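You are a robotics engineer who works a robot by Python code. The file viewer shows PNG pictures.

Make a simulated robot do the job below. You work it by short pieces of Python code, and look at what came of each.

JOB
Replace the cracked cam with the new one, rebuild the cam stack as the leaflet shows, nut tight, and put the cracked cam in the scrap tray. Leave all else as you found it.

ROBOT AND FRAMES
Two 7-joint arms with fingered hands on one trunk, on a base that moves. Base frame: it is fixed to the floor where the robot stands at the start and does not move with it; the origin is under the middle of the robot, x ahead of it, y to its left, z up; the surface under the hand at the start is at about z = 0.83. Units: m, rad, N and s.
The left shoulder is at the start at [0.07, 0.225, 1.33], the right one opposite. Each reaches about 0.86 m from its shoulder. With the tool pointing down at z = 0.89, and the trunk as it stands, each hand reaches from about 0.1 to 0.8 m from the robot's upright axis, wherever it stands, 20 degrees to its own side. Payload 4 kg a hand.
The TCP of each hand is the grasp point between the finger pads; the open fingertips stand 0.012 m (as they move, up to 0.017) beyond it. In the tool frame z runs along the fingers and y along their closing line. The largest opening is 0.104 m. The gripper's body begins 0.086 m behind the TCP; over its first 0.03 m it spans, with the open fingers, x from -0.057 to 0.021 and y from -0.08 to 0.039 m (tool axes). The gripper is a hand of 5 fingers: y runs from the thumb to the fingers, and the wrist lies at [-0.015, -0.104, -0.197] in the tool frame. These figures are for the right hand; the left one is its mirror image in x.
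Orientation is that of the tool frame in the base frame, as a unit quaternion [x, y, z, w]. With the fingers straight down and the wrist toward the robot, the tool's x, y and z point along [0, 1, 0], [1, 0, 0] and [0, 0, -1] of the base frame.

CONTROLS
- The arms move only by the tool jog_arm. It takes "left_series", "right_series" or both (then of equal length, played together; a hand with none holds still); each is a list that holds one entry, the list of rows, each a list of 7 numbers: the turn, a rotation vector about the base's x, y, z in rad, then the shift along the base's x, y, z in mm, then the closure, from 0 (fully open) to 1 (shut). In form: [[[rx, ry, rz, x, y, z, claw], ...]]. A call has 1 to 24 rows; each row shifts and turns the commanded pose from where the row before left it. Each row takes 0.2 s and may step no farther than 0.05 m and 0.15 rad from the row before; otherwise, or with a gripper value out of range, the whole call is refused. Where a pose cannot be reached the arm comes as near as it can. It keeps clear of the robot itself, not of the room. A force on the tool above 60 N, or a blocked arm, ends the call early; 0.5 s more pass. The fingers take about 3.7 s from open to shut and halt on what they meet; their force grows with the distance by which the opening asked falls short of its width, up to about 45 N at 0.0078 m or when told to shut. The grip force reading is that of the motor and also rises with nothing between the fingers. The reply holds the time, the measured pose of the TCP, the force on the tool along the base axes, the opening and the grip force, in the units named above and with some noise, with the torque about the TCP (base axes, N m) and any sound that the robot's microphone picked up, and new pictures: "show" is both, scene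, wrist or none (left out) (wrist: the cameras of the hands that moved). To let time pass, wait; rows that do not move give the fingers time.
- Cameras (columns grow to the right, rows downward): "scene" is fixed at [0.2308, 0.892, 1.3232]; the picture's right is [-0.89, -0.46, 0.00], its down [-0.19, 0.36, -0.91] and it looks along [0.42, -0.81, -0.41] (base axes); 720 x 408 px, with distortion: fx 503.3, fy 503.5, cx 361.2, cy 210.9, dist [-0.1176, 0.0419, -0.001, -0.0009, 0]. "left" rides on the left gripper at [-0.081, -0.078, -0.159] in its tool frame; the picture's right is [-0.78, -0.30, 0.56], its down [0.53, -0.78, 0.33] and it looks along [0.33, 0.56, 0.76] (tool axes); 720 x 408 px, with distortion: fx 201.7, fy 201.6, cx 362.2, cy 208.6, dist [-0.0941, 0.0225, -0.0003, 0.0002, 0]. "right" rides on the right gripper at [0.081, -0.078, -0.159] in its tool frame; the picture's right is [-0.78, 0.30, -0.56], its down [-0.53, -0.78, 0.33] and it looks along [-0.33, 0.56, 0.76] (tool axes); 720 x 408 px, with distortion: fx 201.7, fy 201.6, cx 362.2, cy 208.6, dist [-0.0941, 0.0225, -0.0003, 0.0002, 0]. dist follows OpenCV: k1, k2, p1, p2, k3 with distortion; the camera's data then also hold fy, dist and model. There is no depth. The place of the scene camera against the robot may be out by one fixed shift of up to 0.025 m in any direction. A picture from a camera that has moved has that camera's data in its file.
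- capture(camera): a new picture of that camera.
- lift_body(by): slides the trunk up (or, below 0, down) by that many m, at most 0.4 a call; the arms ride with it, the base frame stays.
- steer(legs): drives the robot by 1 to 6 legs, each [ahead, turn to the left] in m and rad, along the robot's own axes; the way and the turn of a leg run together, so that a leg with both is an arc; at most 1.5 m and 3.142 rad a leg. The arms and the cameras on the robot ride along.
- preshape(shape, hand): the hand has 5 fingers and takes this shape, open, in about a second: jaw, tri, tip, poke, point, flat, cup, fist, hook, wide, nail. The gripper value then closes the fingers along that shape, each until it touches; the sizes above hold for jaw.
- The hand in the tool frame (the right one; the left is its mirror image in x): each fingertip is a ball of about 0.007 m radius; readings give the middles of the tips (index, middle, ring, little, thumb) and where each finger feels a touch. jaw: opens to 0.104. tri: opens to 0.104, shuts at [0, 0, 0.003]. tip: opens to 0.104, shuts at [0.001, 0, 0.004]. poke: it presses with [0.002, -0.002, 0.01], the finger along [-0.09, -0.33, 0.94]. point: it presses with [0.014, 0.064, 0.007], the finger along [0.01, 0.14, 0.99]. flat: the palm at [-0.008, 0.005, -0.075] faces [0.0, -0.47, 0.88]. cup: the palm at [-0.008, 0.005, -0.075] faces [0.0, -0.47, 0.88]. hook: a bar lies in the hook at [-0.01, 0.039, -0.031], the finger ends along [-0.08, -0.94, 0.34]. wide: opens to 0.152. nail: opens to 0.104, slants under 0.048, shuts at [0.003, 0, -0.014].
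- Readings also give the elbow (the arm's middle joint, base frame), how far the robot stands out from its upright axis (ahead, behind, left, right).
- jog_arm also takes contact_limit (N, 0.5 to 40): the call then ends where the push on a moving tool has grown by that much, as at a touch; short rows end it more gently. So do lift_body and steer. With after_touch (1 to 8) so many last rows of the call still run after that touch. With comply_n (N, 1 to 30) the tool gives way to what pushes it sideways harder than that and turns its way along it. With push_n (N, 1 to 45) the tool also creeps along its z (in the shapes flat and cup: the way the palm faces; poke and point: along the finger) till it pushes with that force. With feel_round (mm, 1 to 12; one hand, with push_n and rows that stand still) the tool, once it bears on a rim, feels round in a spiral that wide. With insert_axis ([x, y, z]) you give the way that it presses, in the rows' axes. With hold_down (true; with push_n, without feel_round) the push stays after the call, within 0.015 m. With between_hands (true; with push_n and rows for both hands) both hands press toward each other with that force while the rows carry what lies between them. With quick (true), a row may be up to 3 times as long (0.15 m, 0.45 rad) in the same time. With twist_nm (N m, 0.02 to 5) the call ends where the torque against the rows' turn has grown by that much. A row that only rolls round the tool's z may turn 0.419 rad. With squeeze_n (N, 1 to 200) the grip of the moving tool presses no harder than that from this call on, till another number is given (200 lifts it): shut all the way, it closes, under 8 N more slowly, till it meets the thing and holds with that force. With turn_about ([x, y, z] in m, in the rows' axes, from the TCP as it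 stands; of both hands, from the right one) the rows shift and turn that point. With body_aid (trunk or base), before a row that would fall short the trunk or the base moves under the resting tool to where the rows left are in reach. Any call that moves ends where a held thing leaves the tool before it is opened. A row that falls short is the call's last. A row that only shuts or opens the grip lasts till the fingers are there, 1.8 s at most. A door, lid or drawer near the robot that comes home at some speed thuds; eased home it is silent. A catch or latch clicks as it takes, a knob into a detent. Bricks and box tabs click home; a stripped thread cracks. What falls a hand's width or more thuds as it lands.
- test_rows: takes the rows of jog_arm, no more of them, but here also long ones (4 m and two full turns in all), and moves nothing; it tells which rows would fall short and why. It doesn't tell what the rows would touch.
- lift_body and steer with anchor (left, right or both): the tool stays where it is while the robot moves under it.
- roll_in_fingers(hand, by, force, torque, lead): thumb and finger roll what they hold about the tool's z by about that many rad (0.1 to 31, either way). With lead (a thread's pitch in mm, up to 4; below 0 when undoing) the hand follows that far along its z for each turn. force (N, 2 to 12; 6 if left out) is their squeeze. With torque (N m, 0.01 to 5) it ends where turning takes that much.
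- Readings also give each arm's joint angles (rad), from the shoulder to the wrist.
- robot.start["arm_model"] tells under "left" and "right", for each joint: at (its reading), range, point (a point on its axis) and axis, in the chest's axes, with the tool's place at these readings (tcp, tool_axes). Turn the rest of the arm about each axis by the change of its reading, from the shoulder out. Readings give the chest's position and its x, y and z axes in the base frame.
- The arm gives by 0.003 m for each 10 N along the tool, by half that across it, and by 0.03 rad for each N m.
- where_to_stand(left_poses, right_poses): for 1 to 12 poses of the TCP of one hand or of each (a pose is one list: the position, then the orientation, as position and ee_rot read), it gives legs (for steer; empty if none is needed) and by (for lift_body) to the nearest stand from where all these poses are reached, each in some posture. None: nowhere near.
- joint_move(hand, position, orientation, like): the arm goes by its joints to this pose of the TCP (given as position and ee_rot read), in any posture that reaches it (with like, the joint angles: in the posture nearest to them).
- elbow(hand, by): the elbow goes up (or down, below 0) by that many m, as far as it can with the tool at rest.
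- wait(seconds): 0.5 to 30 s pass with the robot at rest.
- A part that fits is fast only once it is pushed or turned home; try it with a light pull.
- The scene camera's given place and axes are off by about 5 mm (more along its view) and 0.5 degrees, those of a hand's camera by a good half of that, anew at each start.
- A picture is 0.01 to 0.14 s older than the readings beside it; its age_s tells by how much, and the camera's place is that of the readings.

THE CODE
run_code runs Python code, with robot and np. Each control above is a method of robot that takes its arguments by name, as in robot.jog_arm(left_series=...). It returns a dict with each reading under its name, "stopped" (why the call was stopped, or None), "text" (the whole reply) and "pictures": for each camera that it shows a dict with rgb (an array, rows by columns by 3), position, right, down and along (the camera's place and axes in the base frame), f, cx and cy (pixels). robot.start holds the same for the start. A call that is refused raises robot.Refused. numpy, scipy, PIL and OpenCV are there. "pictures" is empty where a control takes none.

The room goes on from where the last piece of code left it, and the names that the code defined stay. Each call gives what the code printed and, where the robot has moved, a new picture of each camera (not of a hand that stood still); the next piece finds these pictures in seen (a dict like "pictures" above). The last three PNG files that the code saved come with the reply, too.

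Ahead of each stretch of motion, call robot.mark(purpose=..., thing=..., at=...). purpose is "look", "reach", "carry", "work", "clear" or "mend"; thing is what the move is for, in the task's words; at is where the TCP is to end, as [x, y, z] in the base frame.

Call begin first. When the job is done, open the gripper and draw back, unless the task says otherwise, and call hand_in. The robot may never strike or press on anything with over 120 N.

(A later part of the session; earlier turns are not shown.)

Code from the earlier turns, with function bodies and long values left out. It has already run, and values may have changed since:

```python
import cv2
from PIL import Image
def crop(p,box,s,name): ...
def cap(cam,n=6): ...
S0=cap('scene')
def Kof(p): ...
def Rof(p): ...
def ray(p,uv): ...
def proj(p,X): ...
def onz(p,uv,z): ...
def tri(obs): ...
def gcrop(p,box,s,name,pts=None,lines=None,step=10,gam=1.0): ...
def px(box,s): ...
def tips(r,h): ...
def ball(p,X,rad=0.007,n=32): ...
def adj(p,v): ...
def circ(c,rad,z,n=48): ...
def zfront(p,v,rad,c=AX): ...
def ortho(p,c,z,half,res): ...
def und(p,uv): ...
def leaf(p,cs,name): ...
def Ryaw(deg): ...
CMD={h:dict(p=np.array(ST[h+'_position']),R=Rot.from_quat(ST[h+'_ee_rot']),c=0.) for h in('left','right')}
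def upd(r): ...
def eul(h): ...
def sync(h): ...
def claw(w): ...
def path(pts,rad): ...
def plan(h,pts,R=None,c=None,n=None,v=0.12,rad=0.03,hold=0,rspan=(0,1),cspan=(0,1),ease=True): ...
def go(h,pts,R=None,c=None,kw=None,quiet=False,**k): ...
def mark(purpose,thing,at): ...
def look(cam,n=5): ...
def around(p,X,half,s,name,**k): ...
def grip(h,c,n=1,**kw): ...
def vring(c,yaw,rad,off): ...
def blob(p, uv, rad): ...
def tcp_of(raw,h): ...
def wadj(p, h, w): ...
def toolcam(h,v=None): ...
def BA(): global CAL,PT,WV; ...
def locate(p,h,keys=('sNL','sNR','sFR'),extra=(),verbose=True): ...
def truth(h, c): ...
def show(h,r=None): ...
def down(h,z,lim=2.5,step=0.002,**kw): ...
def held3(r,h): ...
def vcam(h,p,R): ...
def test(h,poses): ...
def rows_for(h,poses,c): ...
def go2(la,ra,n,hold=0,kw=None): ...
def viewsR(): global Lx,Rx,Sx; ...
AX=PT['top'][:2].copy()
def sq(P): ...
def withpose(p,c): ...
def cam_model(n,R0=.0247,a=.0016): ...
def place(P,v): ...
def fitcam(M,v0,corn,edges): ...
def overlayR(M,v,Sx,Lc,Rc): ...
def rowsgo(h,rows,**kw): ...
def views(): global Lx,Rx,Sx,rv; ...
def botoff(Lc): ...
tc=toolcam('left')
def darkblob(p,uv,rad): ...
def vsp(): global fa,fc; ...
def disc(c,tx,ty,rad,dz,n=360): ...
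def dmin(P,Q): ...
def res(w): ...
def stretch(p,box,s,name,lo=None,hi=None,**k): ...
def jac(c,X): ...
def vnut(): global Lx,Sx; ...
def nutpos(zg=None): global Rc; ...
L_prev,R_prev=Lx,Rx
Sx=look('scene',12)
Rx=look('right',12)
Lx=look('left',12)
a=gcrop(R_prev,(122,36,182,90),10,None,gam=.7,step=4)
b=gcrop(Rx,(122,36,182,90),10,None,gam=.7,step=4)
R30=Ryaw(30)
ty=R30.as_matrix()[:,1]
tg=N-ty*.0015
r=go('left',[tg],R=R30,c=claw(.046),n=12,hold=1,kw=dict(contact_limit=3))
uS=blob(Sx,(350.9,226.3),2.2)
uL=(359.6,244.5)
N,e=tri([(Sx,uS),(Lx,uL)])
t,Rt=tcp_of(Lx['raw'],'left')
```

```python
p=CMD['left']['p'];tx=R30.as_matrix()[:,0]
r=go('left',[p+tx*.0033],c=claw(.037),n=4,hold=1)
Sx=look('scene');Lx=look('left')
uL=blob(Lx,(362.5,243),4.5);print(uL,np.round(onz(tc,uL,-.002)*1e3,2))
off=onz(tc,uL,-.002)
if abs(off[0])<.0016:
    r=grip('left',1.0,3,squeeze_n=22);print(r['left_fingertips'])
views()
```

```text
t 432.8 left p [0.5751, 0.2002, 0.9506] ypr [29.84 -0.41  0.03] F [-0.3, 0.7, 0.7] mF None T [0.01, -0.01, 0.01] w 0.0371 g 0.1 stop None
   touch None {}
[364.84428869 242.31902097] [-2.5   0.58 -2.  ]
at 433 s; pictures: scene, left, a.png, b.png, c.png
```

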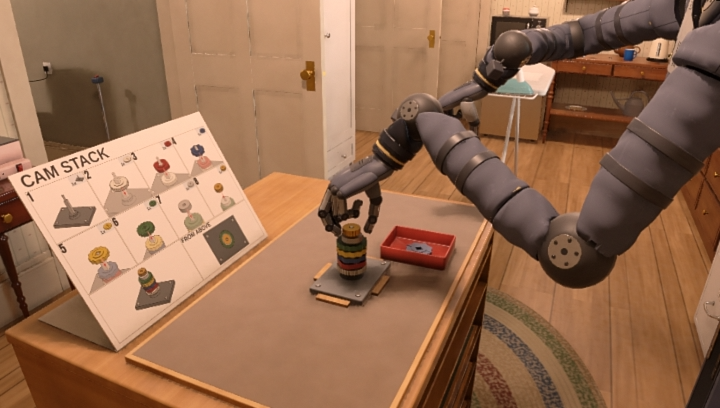

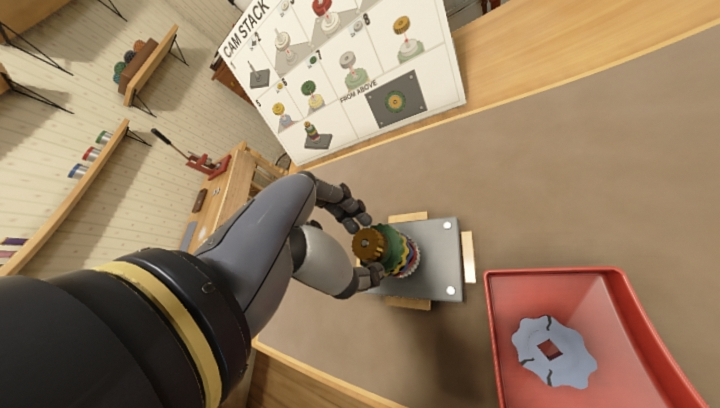

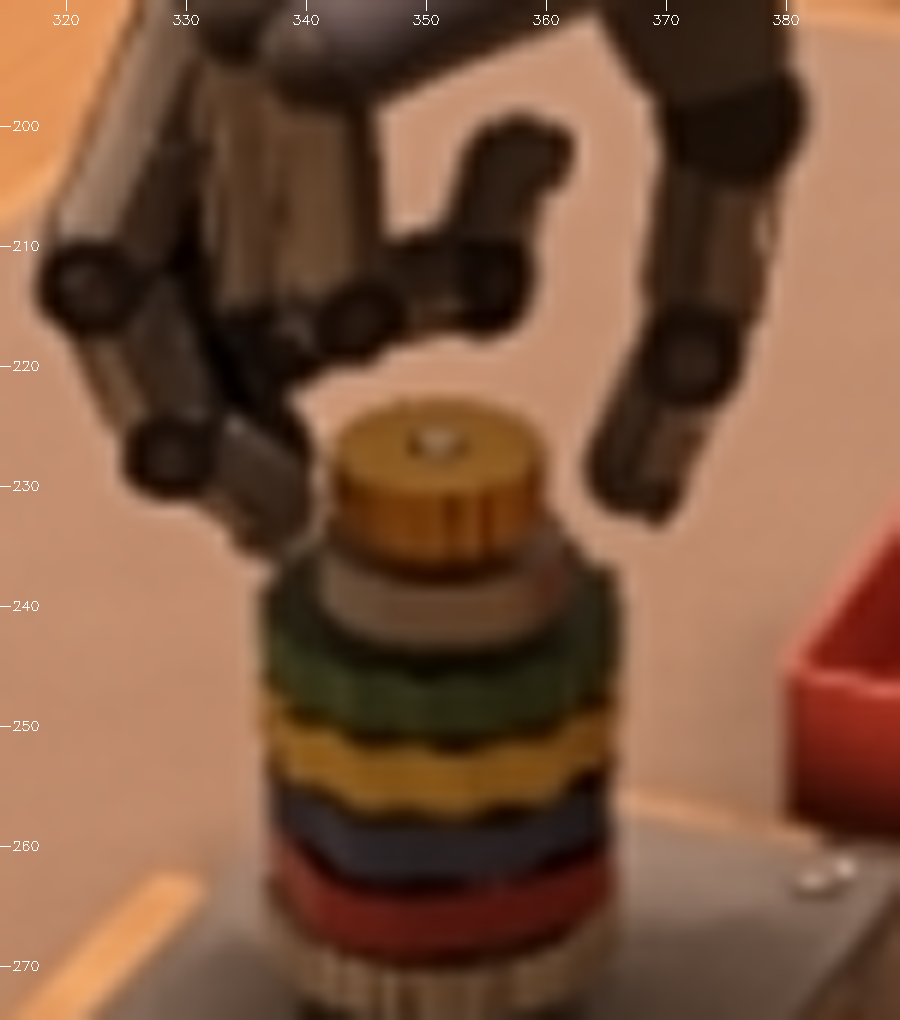

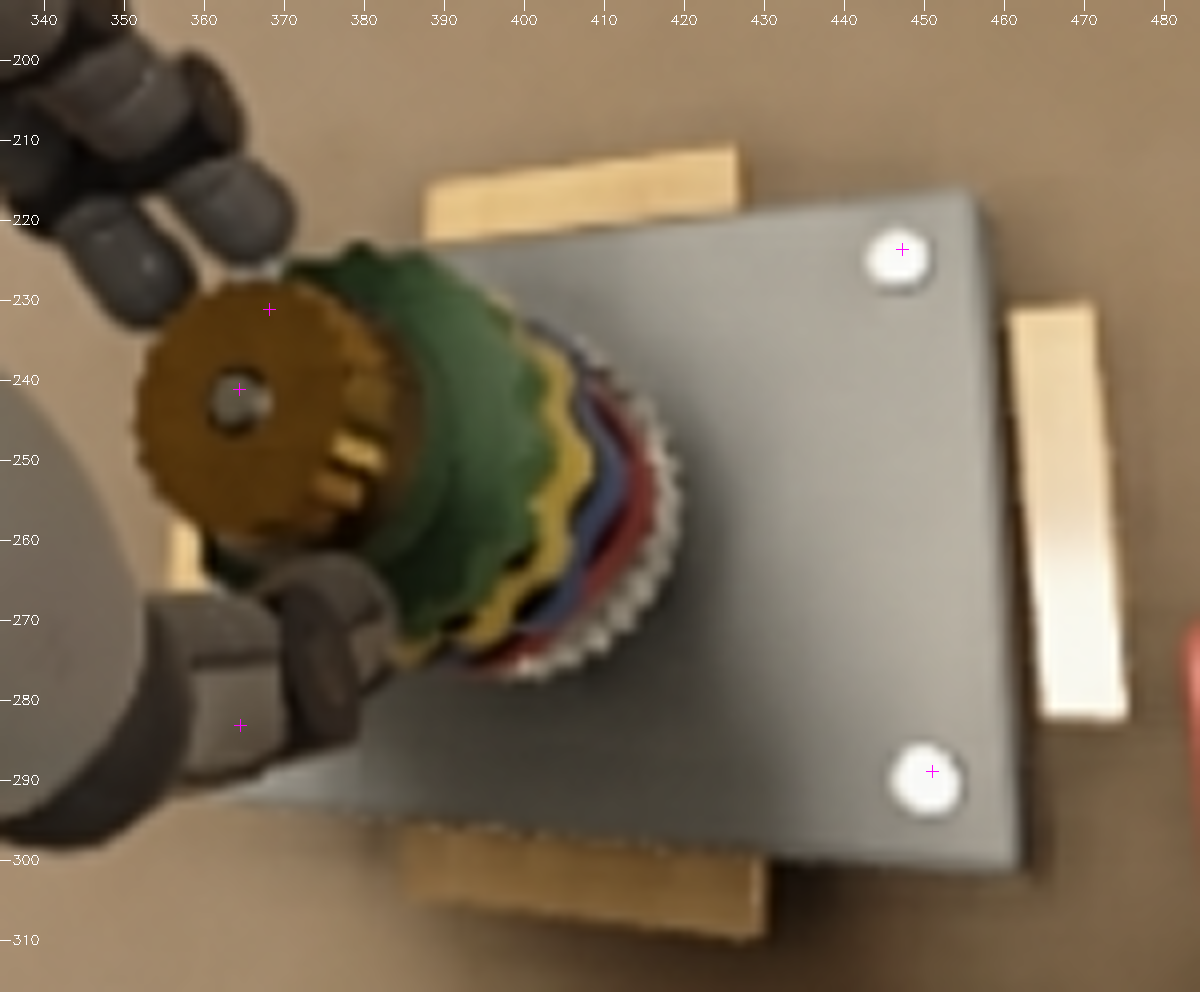

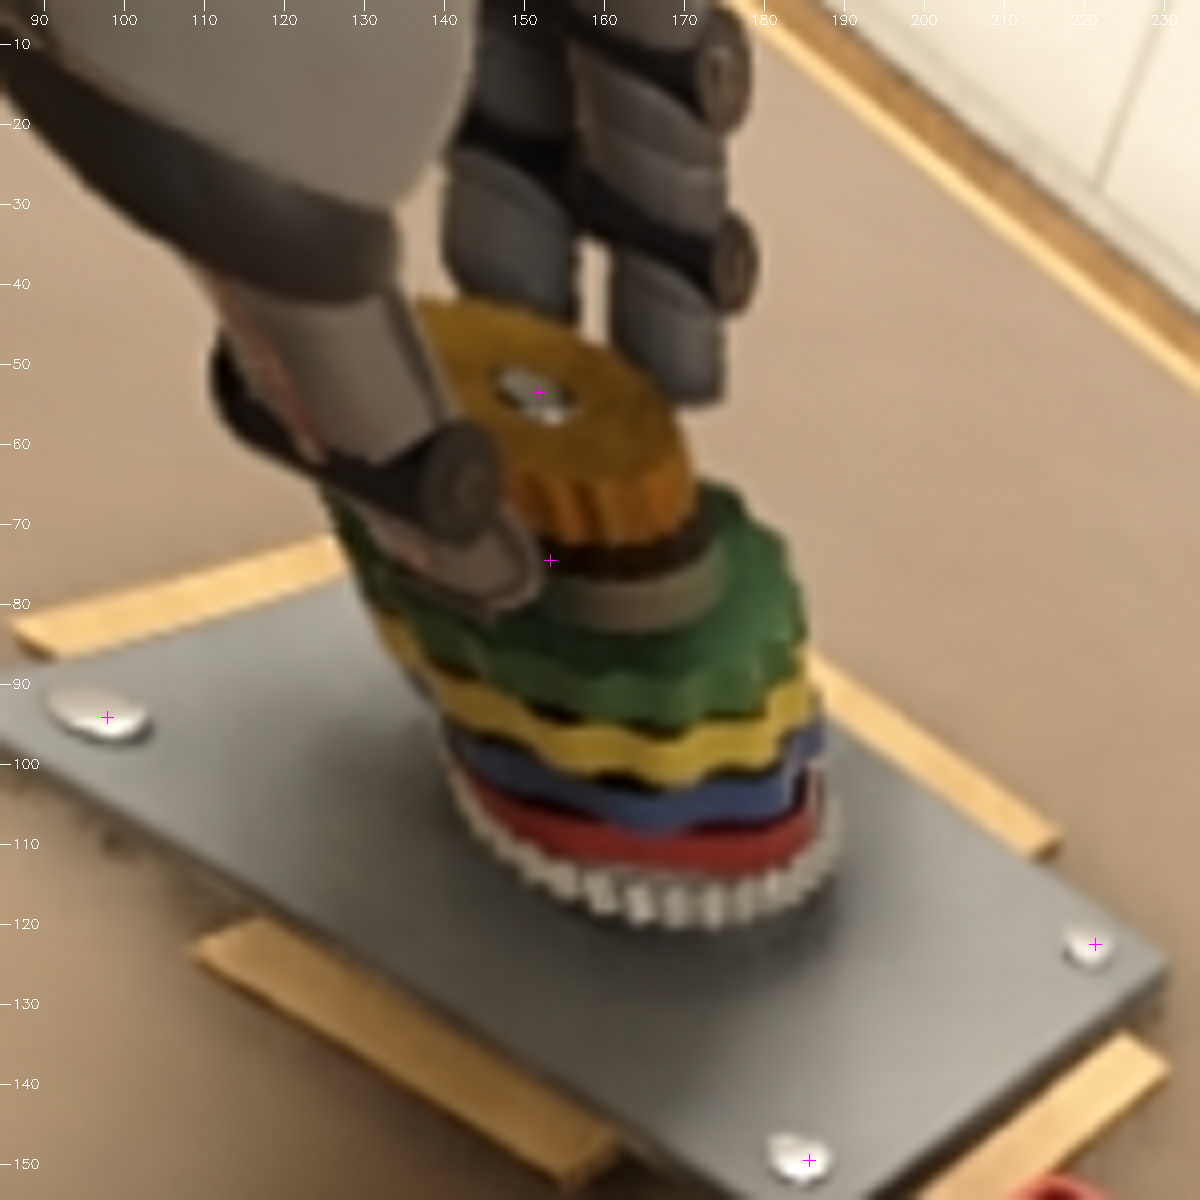

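```python
d=-tx*1.1
mark('work','nut',[0.5757,0.199,0.950])
r=upd(robot.jog_arm(left_series=[[[0,0,0,d[0],d[1],0,claw(.034)]]+[[0,0,0,0,0,0,1.0]]*4],squeeze_n=22));CMD['left']['p']=CMD['left']['p']+d/1e3;CMD['left']['c']=1.0
show('left',r);print(r['left_fingertips'])
views();G0=(Sx,Lx,Rx)
```

```text
t 434.9 left p [0.5745, 0.1977, 0.9498] ypr [29.74 -0.41  0.03] F [0.9, -1.1, 0.4] mF [0.67, -0.94, 0.28] T [-0.01, -0.05, -0.07] w 0.0225 g 22.5 stop None
   touch [[-0.0056, 0.0142, 0.0044], [0.0083, 0.0156, 0.004], None, None, [0.0011, -0.0117, 0.0021]] {}
[[-0.0091, 0.0189, 0.0042], [0.0091, 0.0202, 0.0043], [0.024, -0.0075, -0.0639], [0.0369, -0.0066, -0.0689], [-0.0007, -0.0169, 0.0019]]
at 435 s; pictures: scene, left, a.png, b.png, c.png
```

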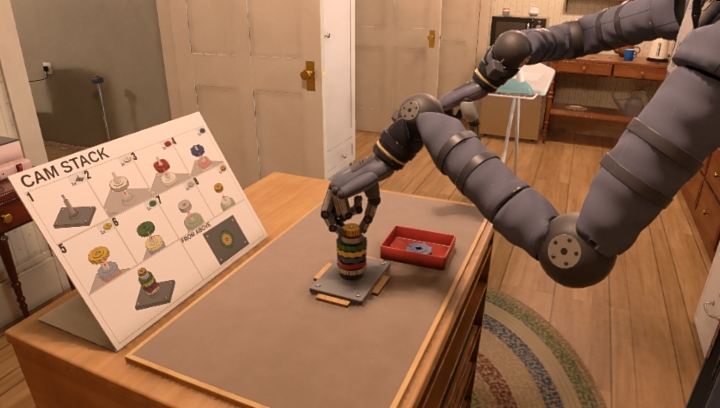

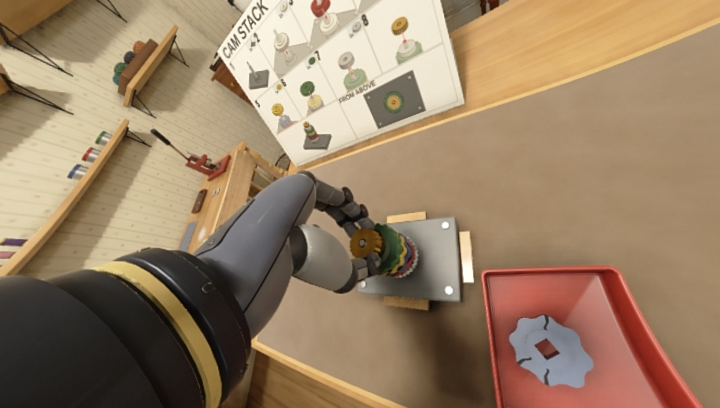

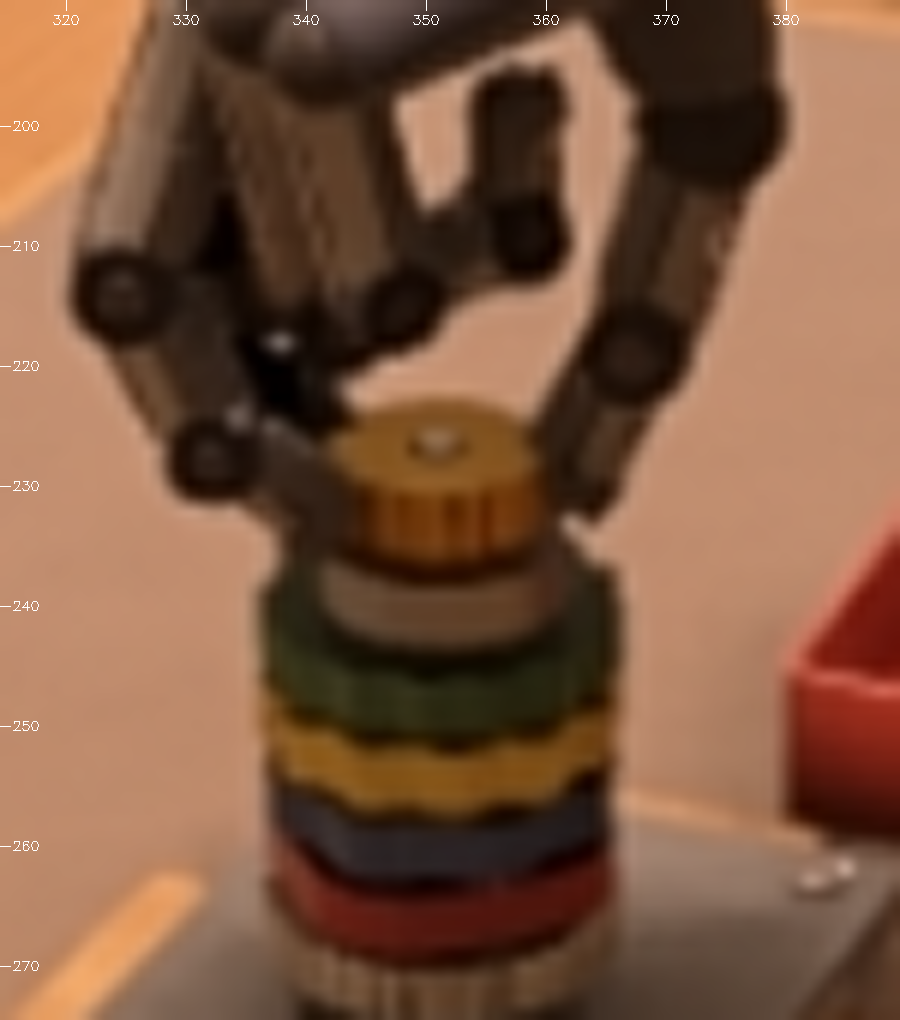

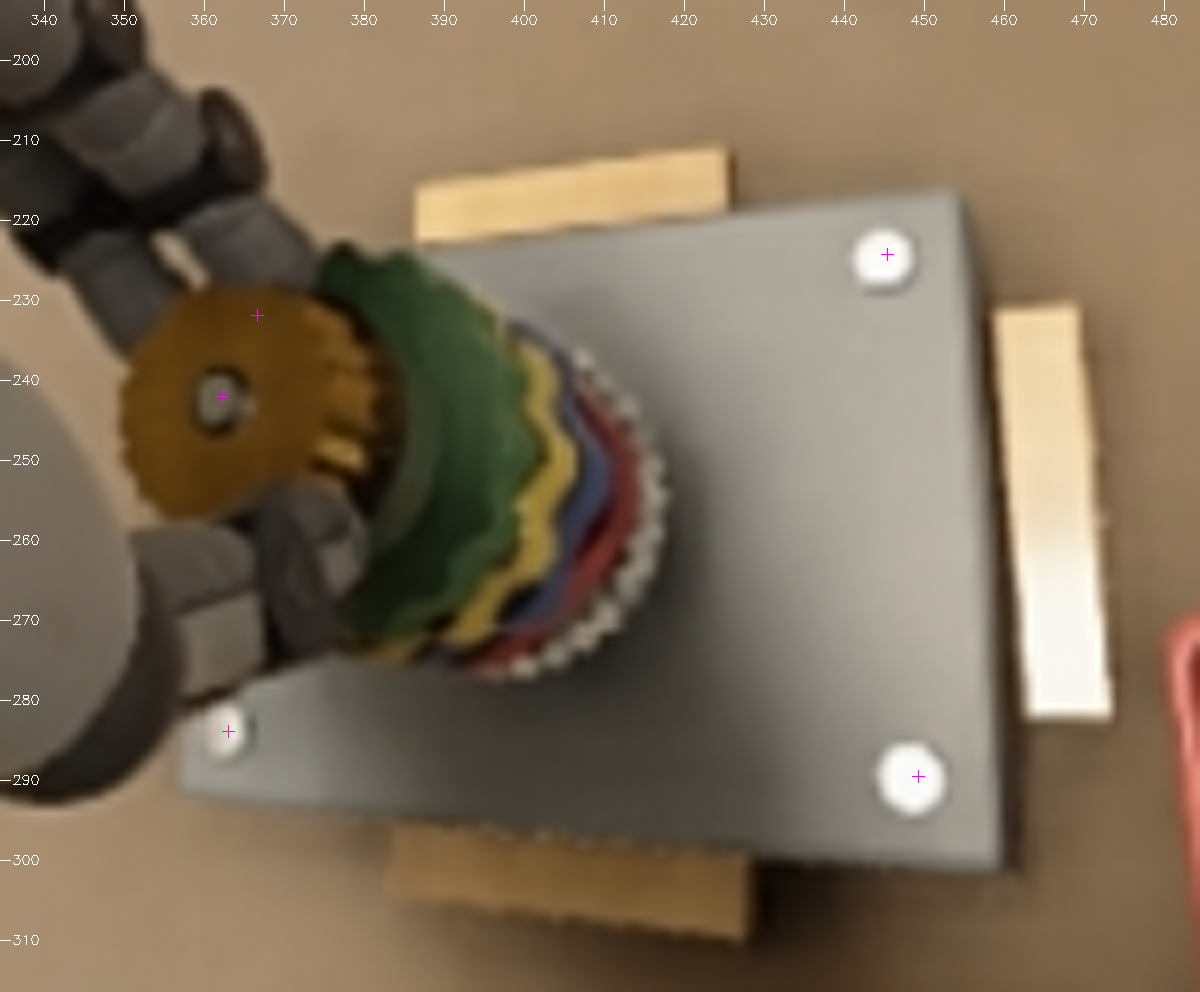

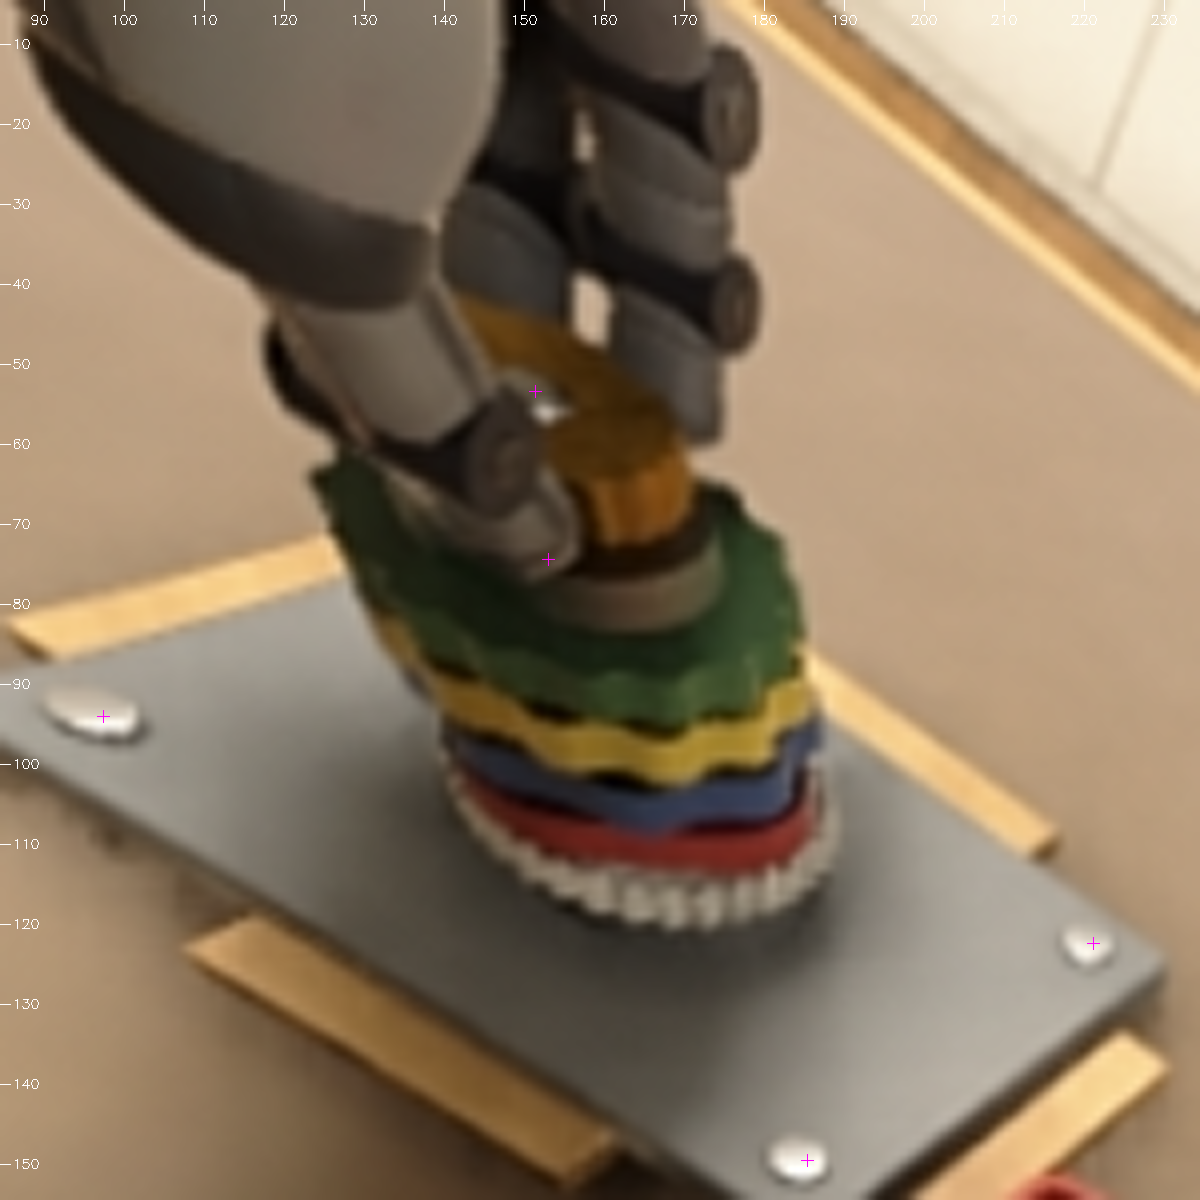

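```python
def twist(n,step=.03,tq=.45,**kw):
    Rm=CMD['left']['R'].as_matrix();o=Rm@np.array([.0005,.0016,0])
    r=upd(robot.jog_arm(left_series=[[[0,0,-step,0,0,0,1.0]]*n],twist_nm=tq,turn_about=[float(x) for x in o],**kw));sync('left');show('left',r);print(r['left_fingertips']);return r
r=twist(12)
views()
```

```text
t 437.8 left p [0.574, 0.1981, 0.9502] ypr [9.82 0.01 0.16] F [0.3, -2.0, 0.1] mF None T [-0.02, 0.06, 0.25] w 0.0225 g 21.6 stop None
   touch [[-0.0079, 0.0153, 0.0027], [0.008, 0.0152, 0.0033], None, None, [-0.0018, -0.012, 0.0026]] {}
[[-0.0091, 0.0189, 0.0027], [0.0102, 0.019, 0.0028], [0.0254, -0.004, -0.066], [0.0371, -0.0057, -0.0702], [-0.0024, -0.0165, 0.0018]]
at 438 s; pictures: scene, left, a.png, b.png, c.png
```

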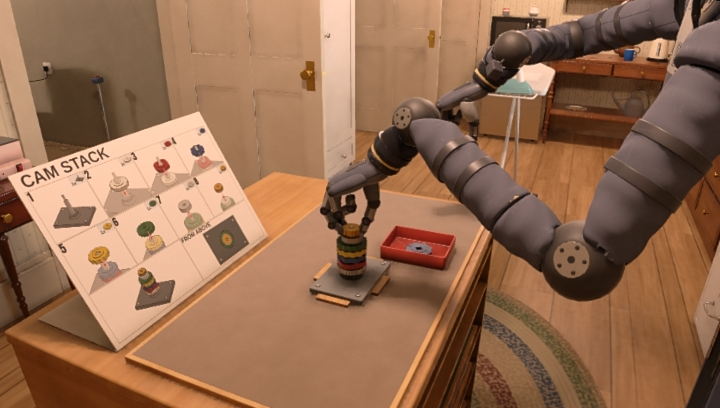

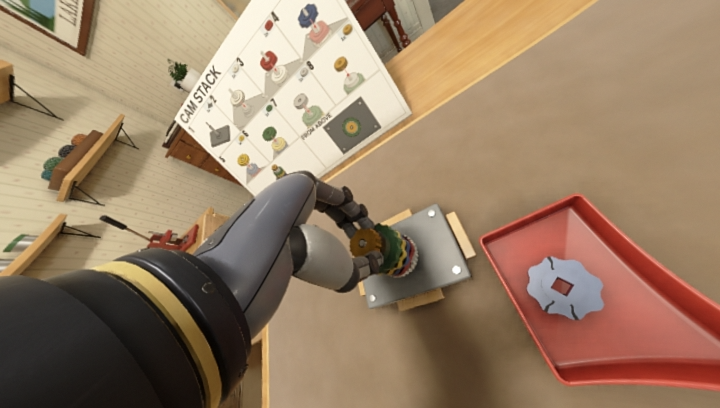

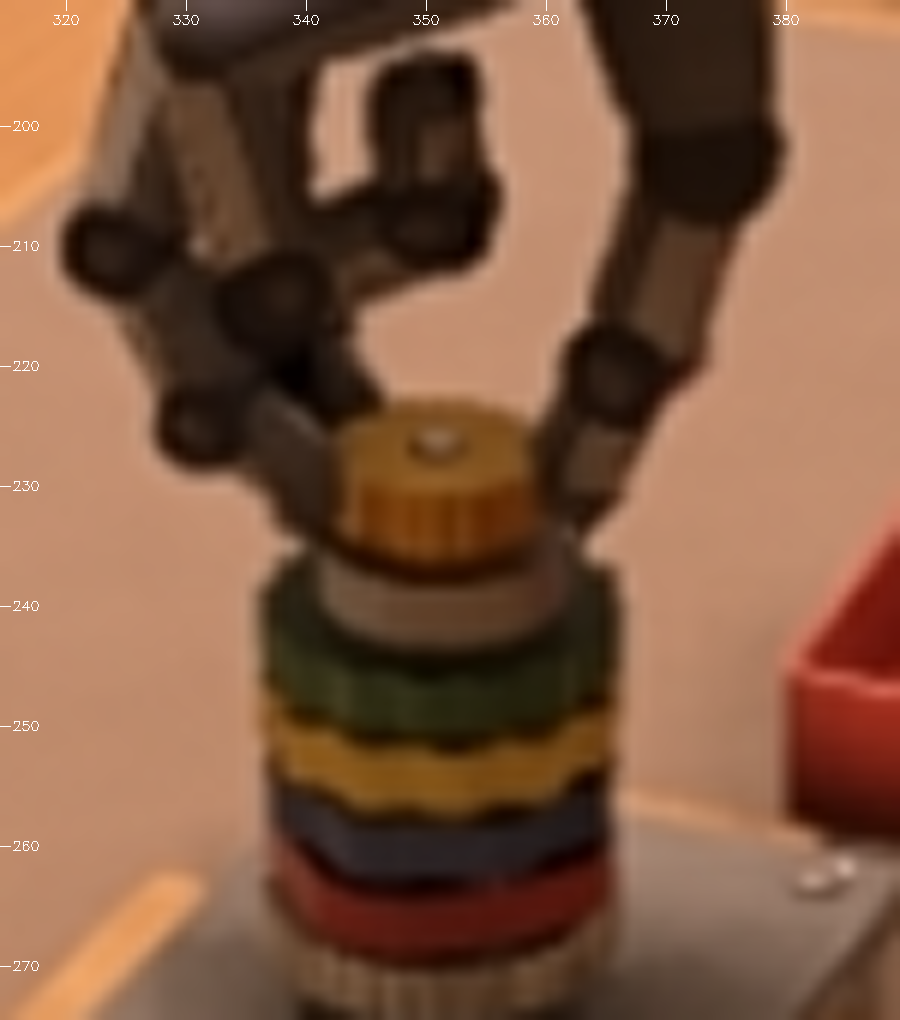

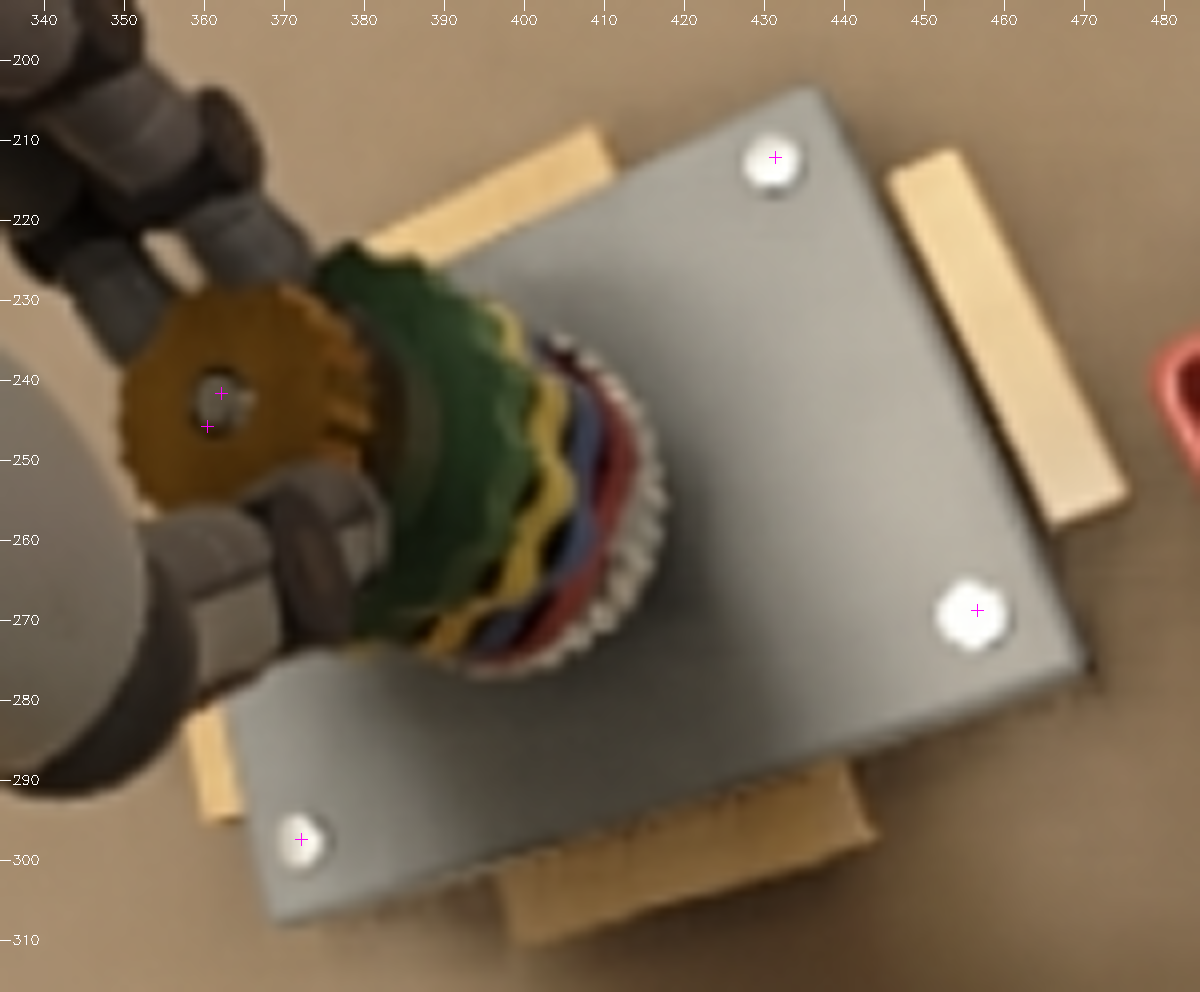

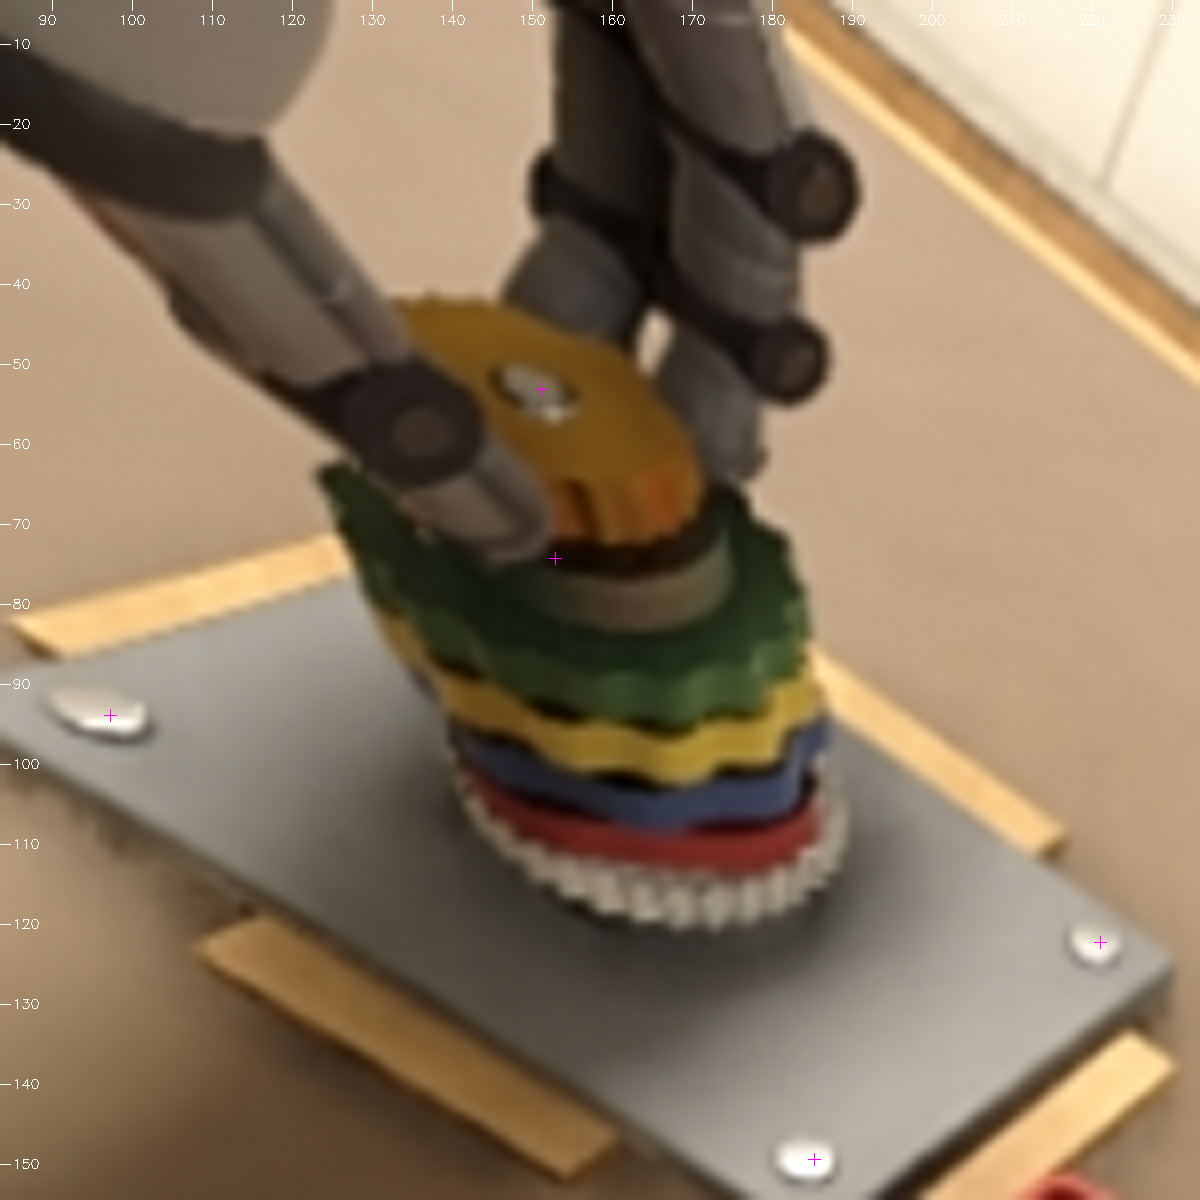

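```python
G1=(Sx,Lx,Rx)
r=twist(10,step=.025,tq=.25)
views()
a=gcrop(G1[2],(122,36,182,90),10,None,gam=.7,step=4);b=gcrop(Rx,(122,36,182,90),10,None,gam=.7,step=4)
Image.fromarray(np.hstack([a,b])).save('c.png')
Image.fromarray(np.hstack([gcrop(q,(344,222,390,268),10,None,gam=.6,step=4) for q in (G0[1],G1[1],Lx)])).save('b.png')
```

```text
t 440.1 left p [0.5735, 0.1967, 0.9497] ypr [-4.21 -0.4  -0.26] F [-2.9, -3.9, 0.1] mF None T [0.01, 0.05, 0.31] w 0.0226 g 22.1 stop None
   touch [[-0.0072, 0.015, 0.0028], [0.0085, 0.0164, 0.0025], None, None, [0.0004, -0.012, 0.0016]] {}
[[-0.0092, 0.0179, 0.0029], [0.0104, 0.018, 0.0047], [0.0254, -0.004, -0.066], [0.0371, -0.0057, -0.0702], [-0.002, -0.0171, 0.0017]]
at 440 s; pictures: scene, left, a.png, c.png, b.png
```

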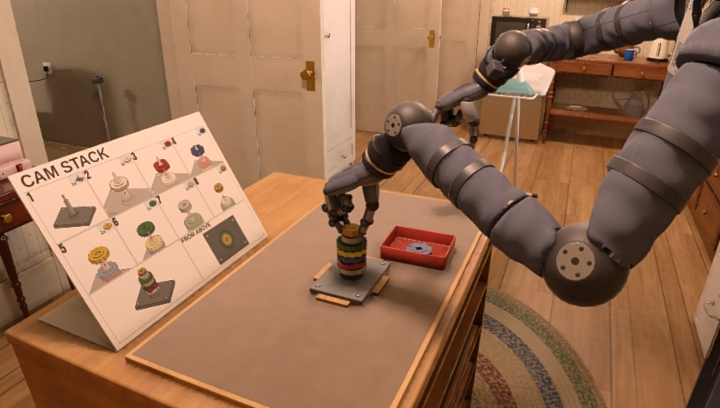

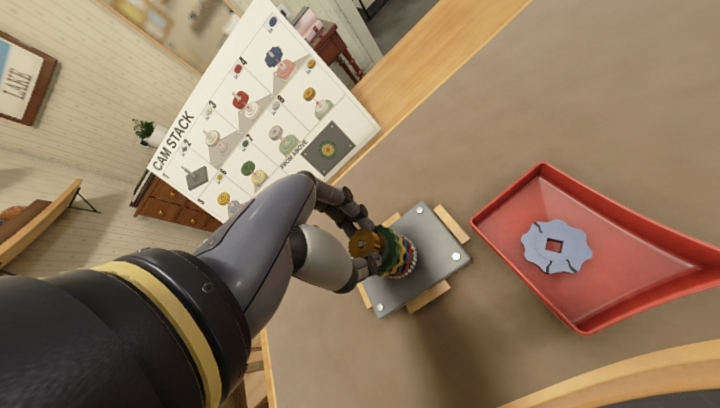

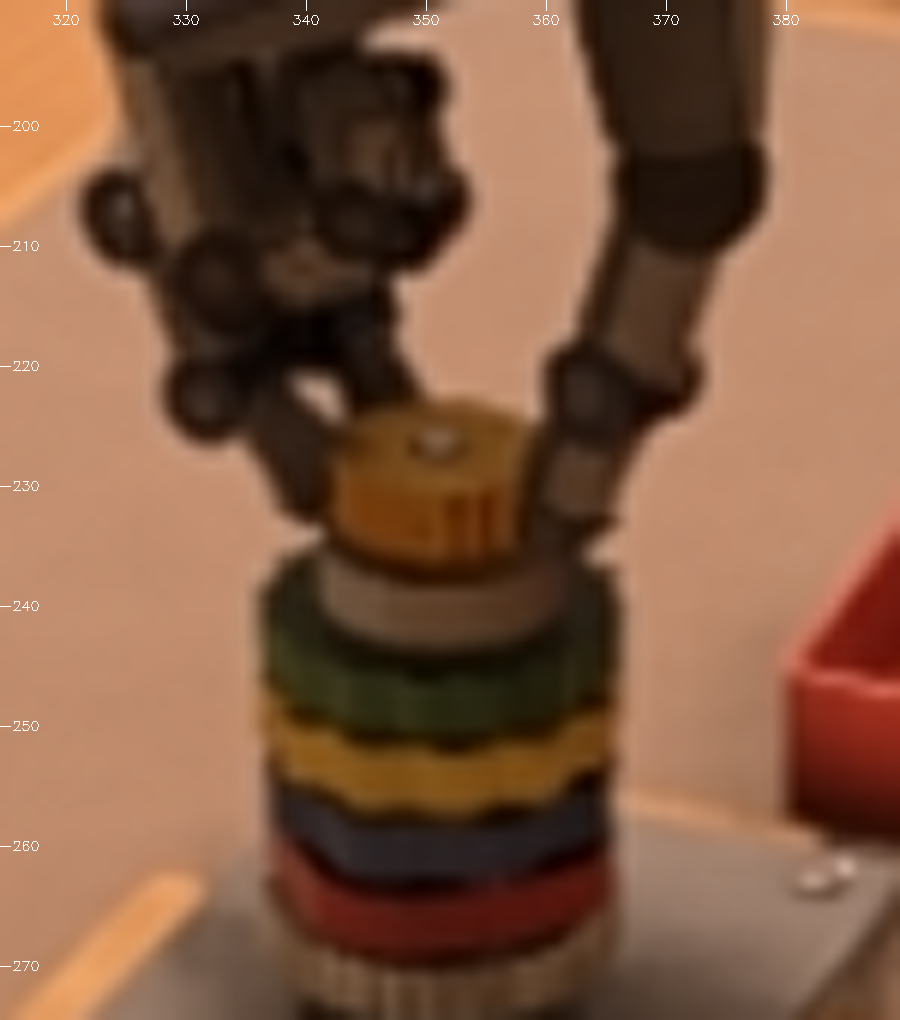

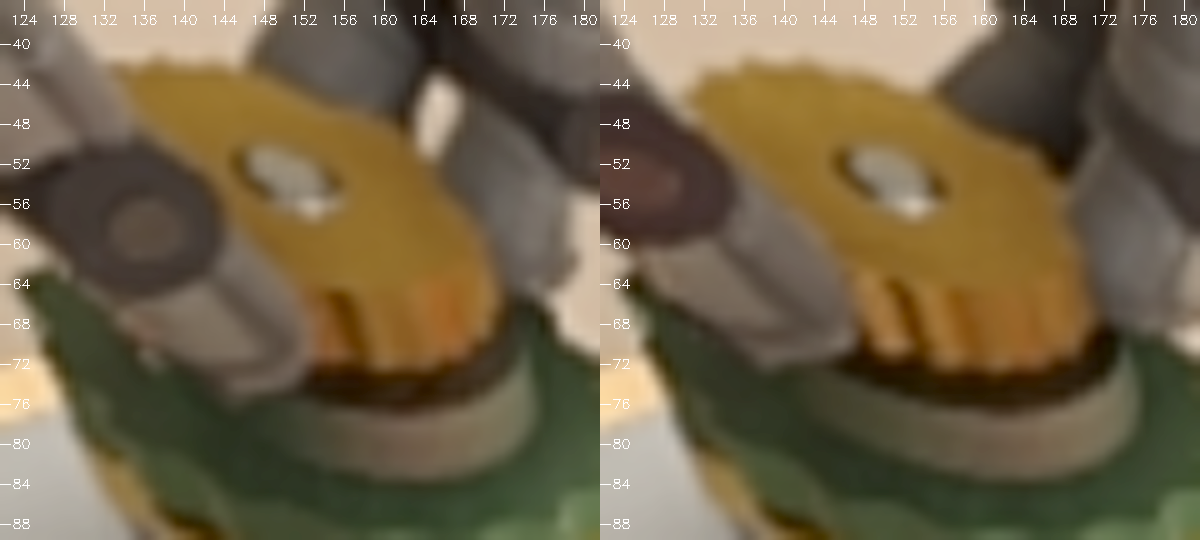

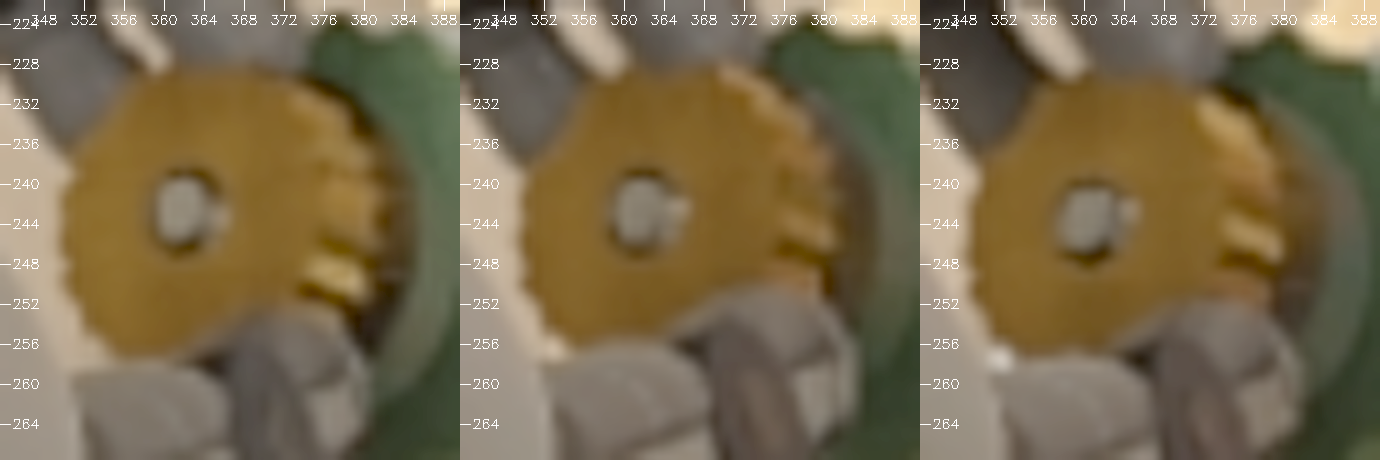

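```python
G2=(Sx,Lx,Rx)
def twist(n,step=.03,tq=.45,sh=(0,0),**kw):
    Rm=CMD['left']['R'].as_matrix();o=Rm@np.array([.0005,.0016,0])
    r=upd(robot.jog_arm(left_series=[[[0,0,-step,sh[0]/n,sh[1]/n,0,1.0]]*n],twist_nm=tq,turn_about=[float(x) for x in o],**kw));sync('left');show('left',r);print(r['left_fingertips']);return r
r=twist(6,step=.022,tq=.2,sh=(-.5,-.7))
views();G3=(Sx,Lx,Rx)
Image.fromarray(np.hstack([gcrop(q[2],(126,38,176,84),9,None,gam=.7,step=4) for q in (G1,G2,G3)])).save('c.png')
Image.fromarray(np.hstack([gcrop(q[1],(344,222,390,268),10,None,gam=.6,step=4) for q in (G1,G2,G3)])).save('b.png')
Image.fromarray(np.hstack([gcrop(q[0],(338,218,364,244),17,None,gam=.6,step=4) for q in (G1,G2,G3)])).save('a.png')
```

```text
t 441.5 left p [0.5735, 0.1954, 0.9498] ypr [-12.09  -0.27  -0.52] F [-1.6, -7.3, 0.5] mF None T [-0.01, -0.05, 0.3] w 0.0209 g 21.9 stop None
   touch [[-0.005, 0.0124, 0.0034], [0.0073, 0.0178, 0.0049], None, None, [0.0034, -0.0115, 0.002]] {}
[[-0.0087, 0.0145, 0.0036], [0.0086, 0.0214, 0.0039], [0.0254, -0.004, -0.066], [0.0371, -0.0057, -0.0702], [0.0008, -0.0159, 0.0022]]
at 441 s; pictures: scene, left, c.png, b.png, a.png
```

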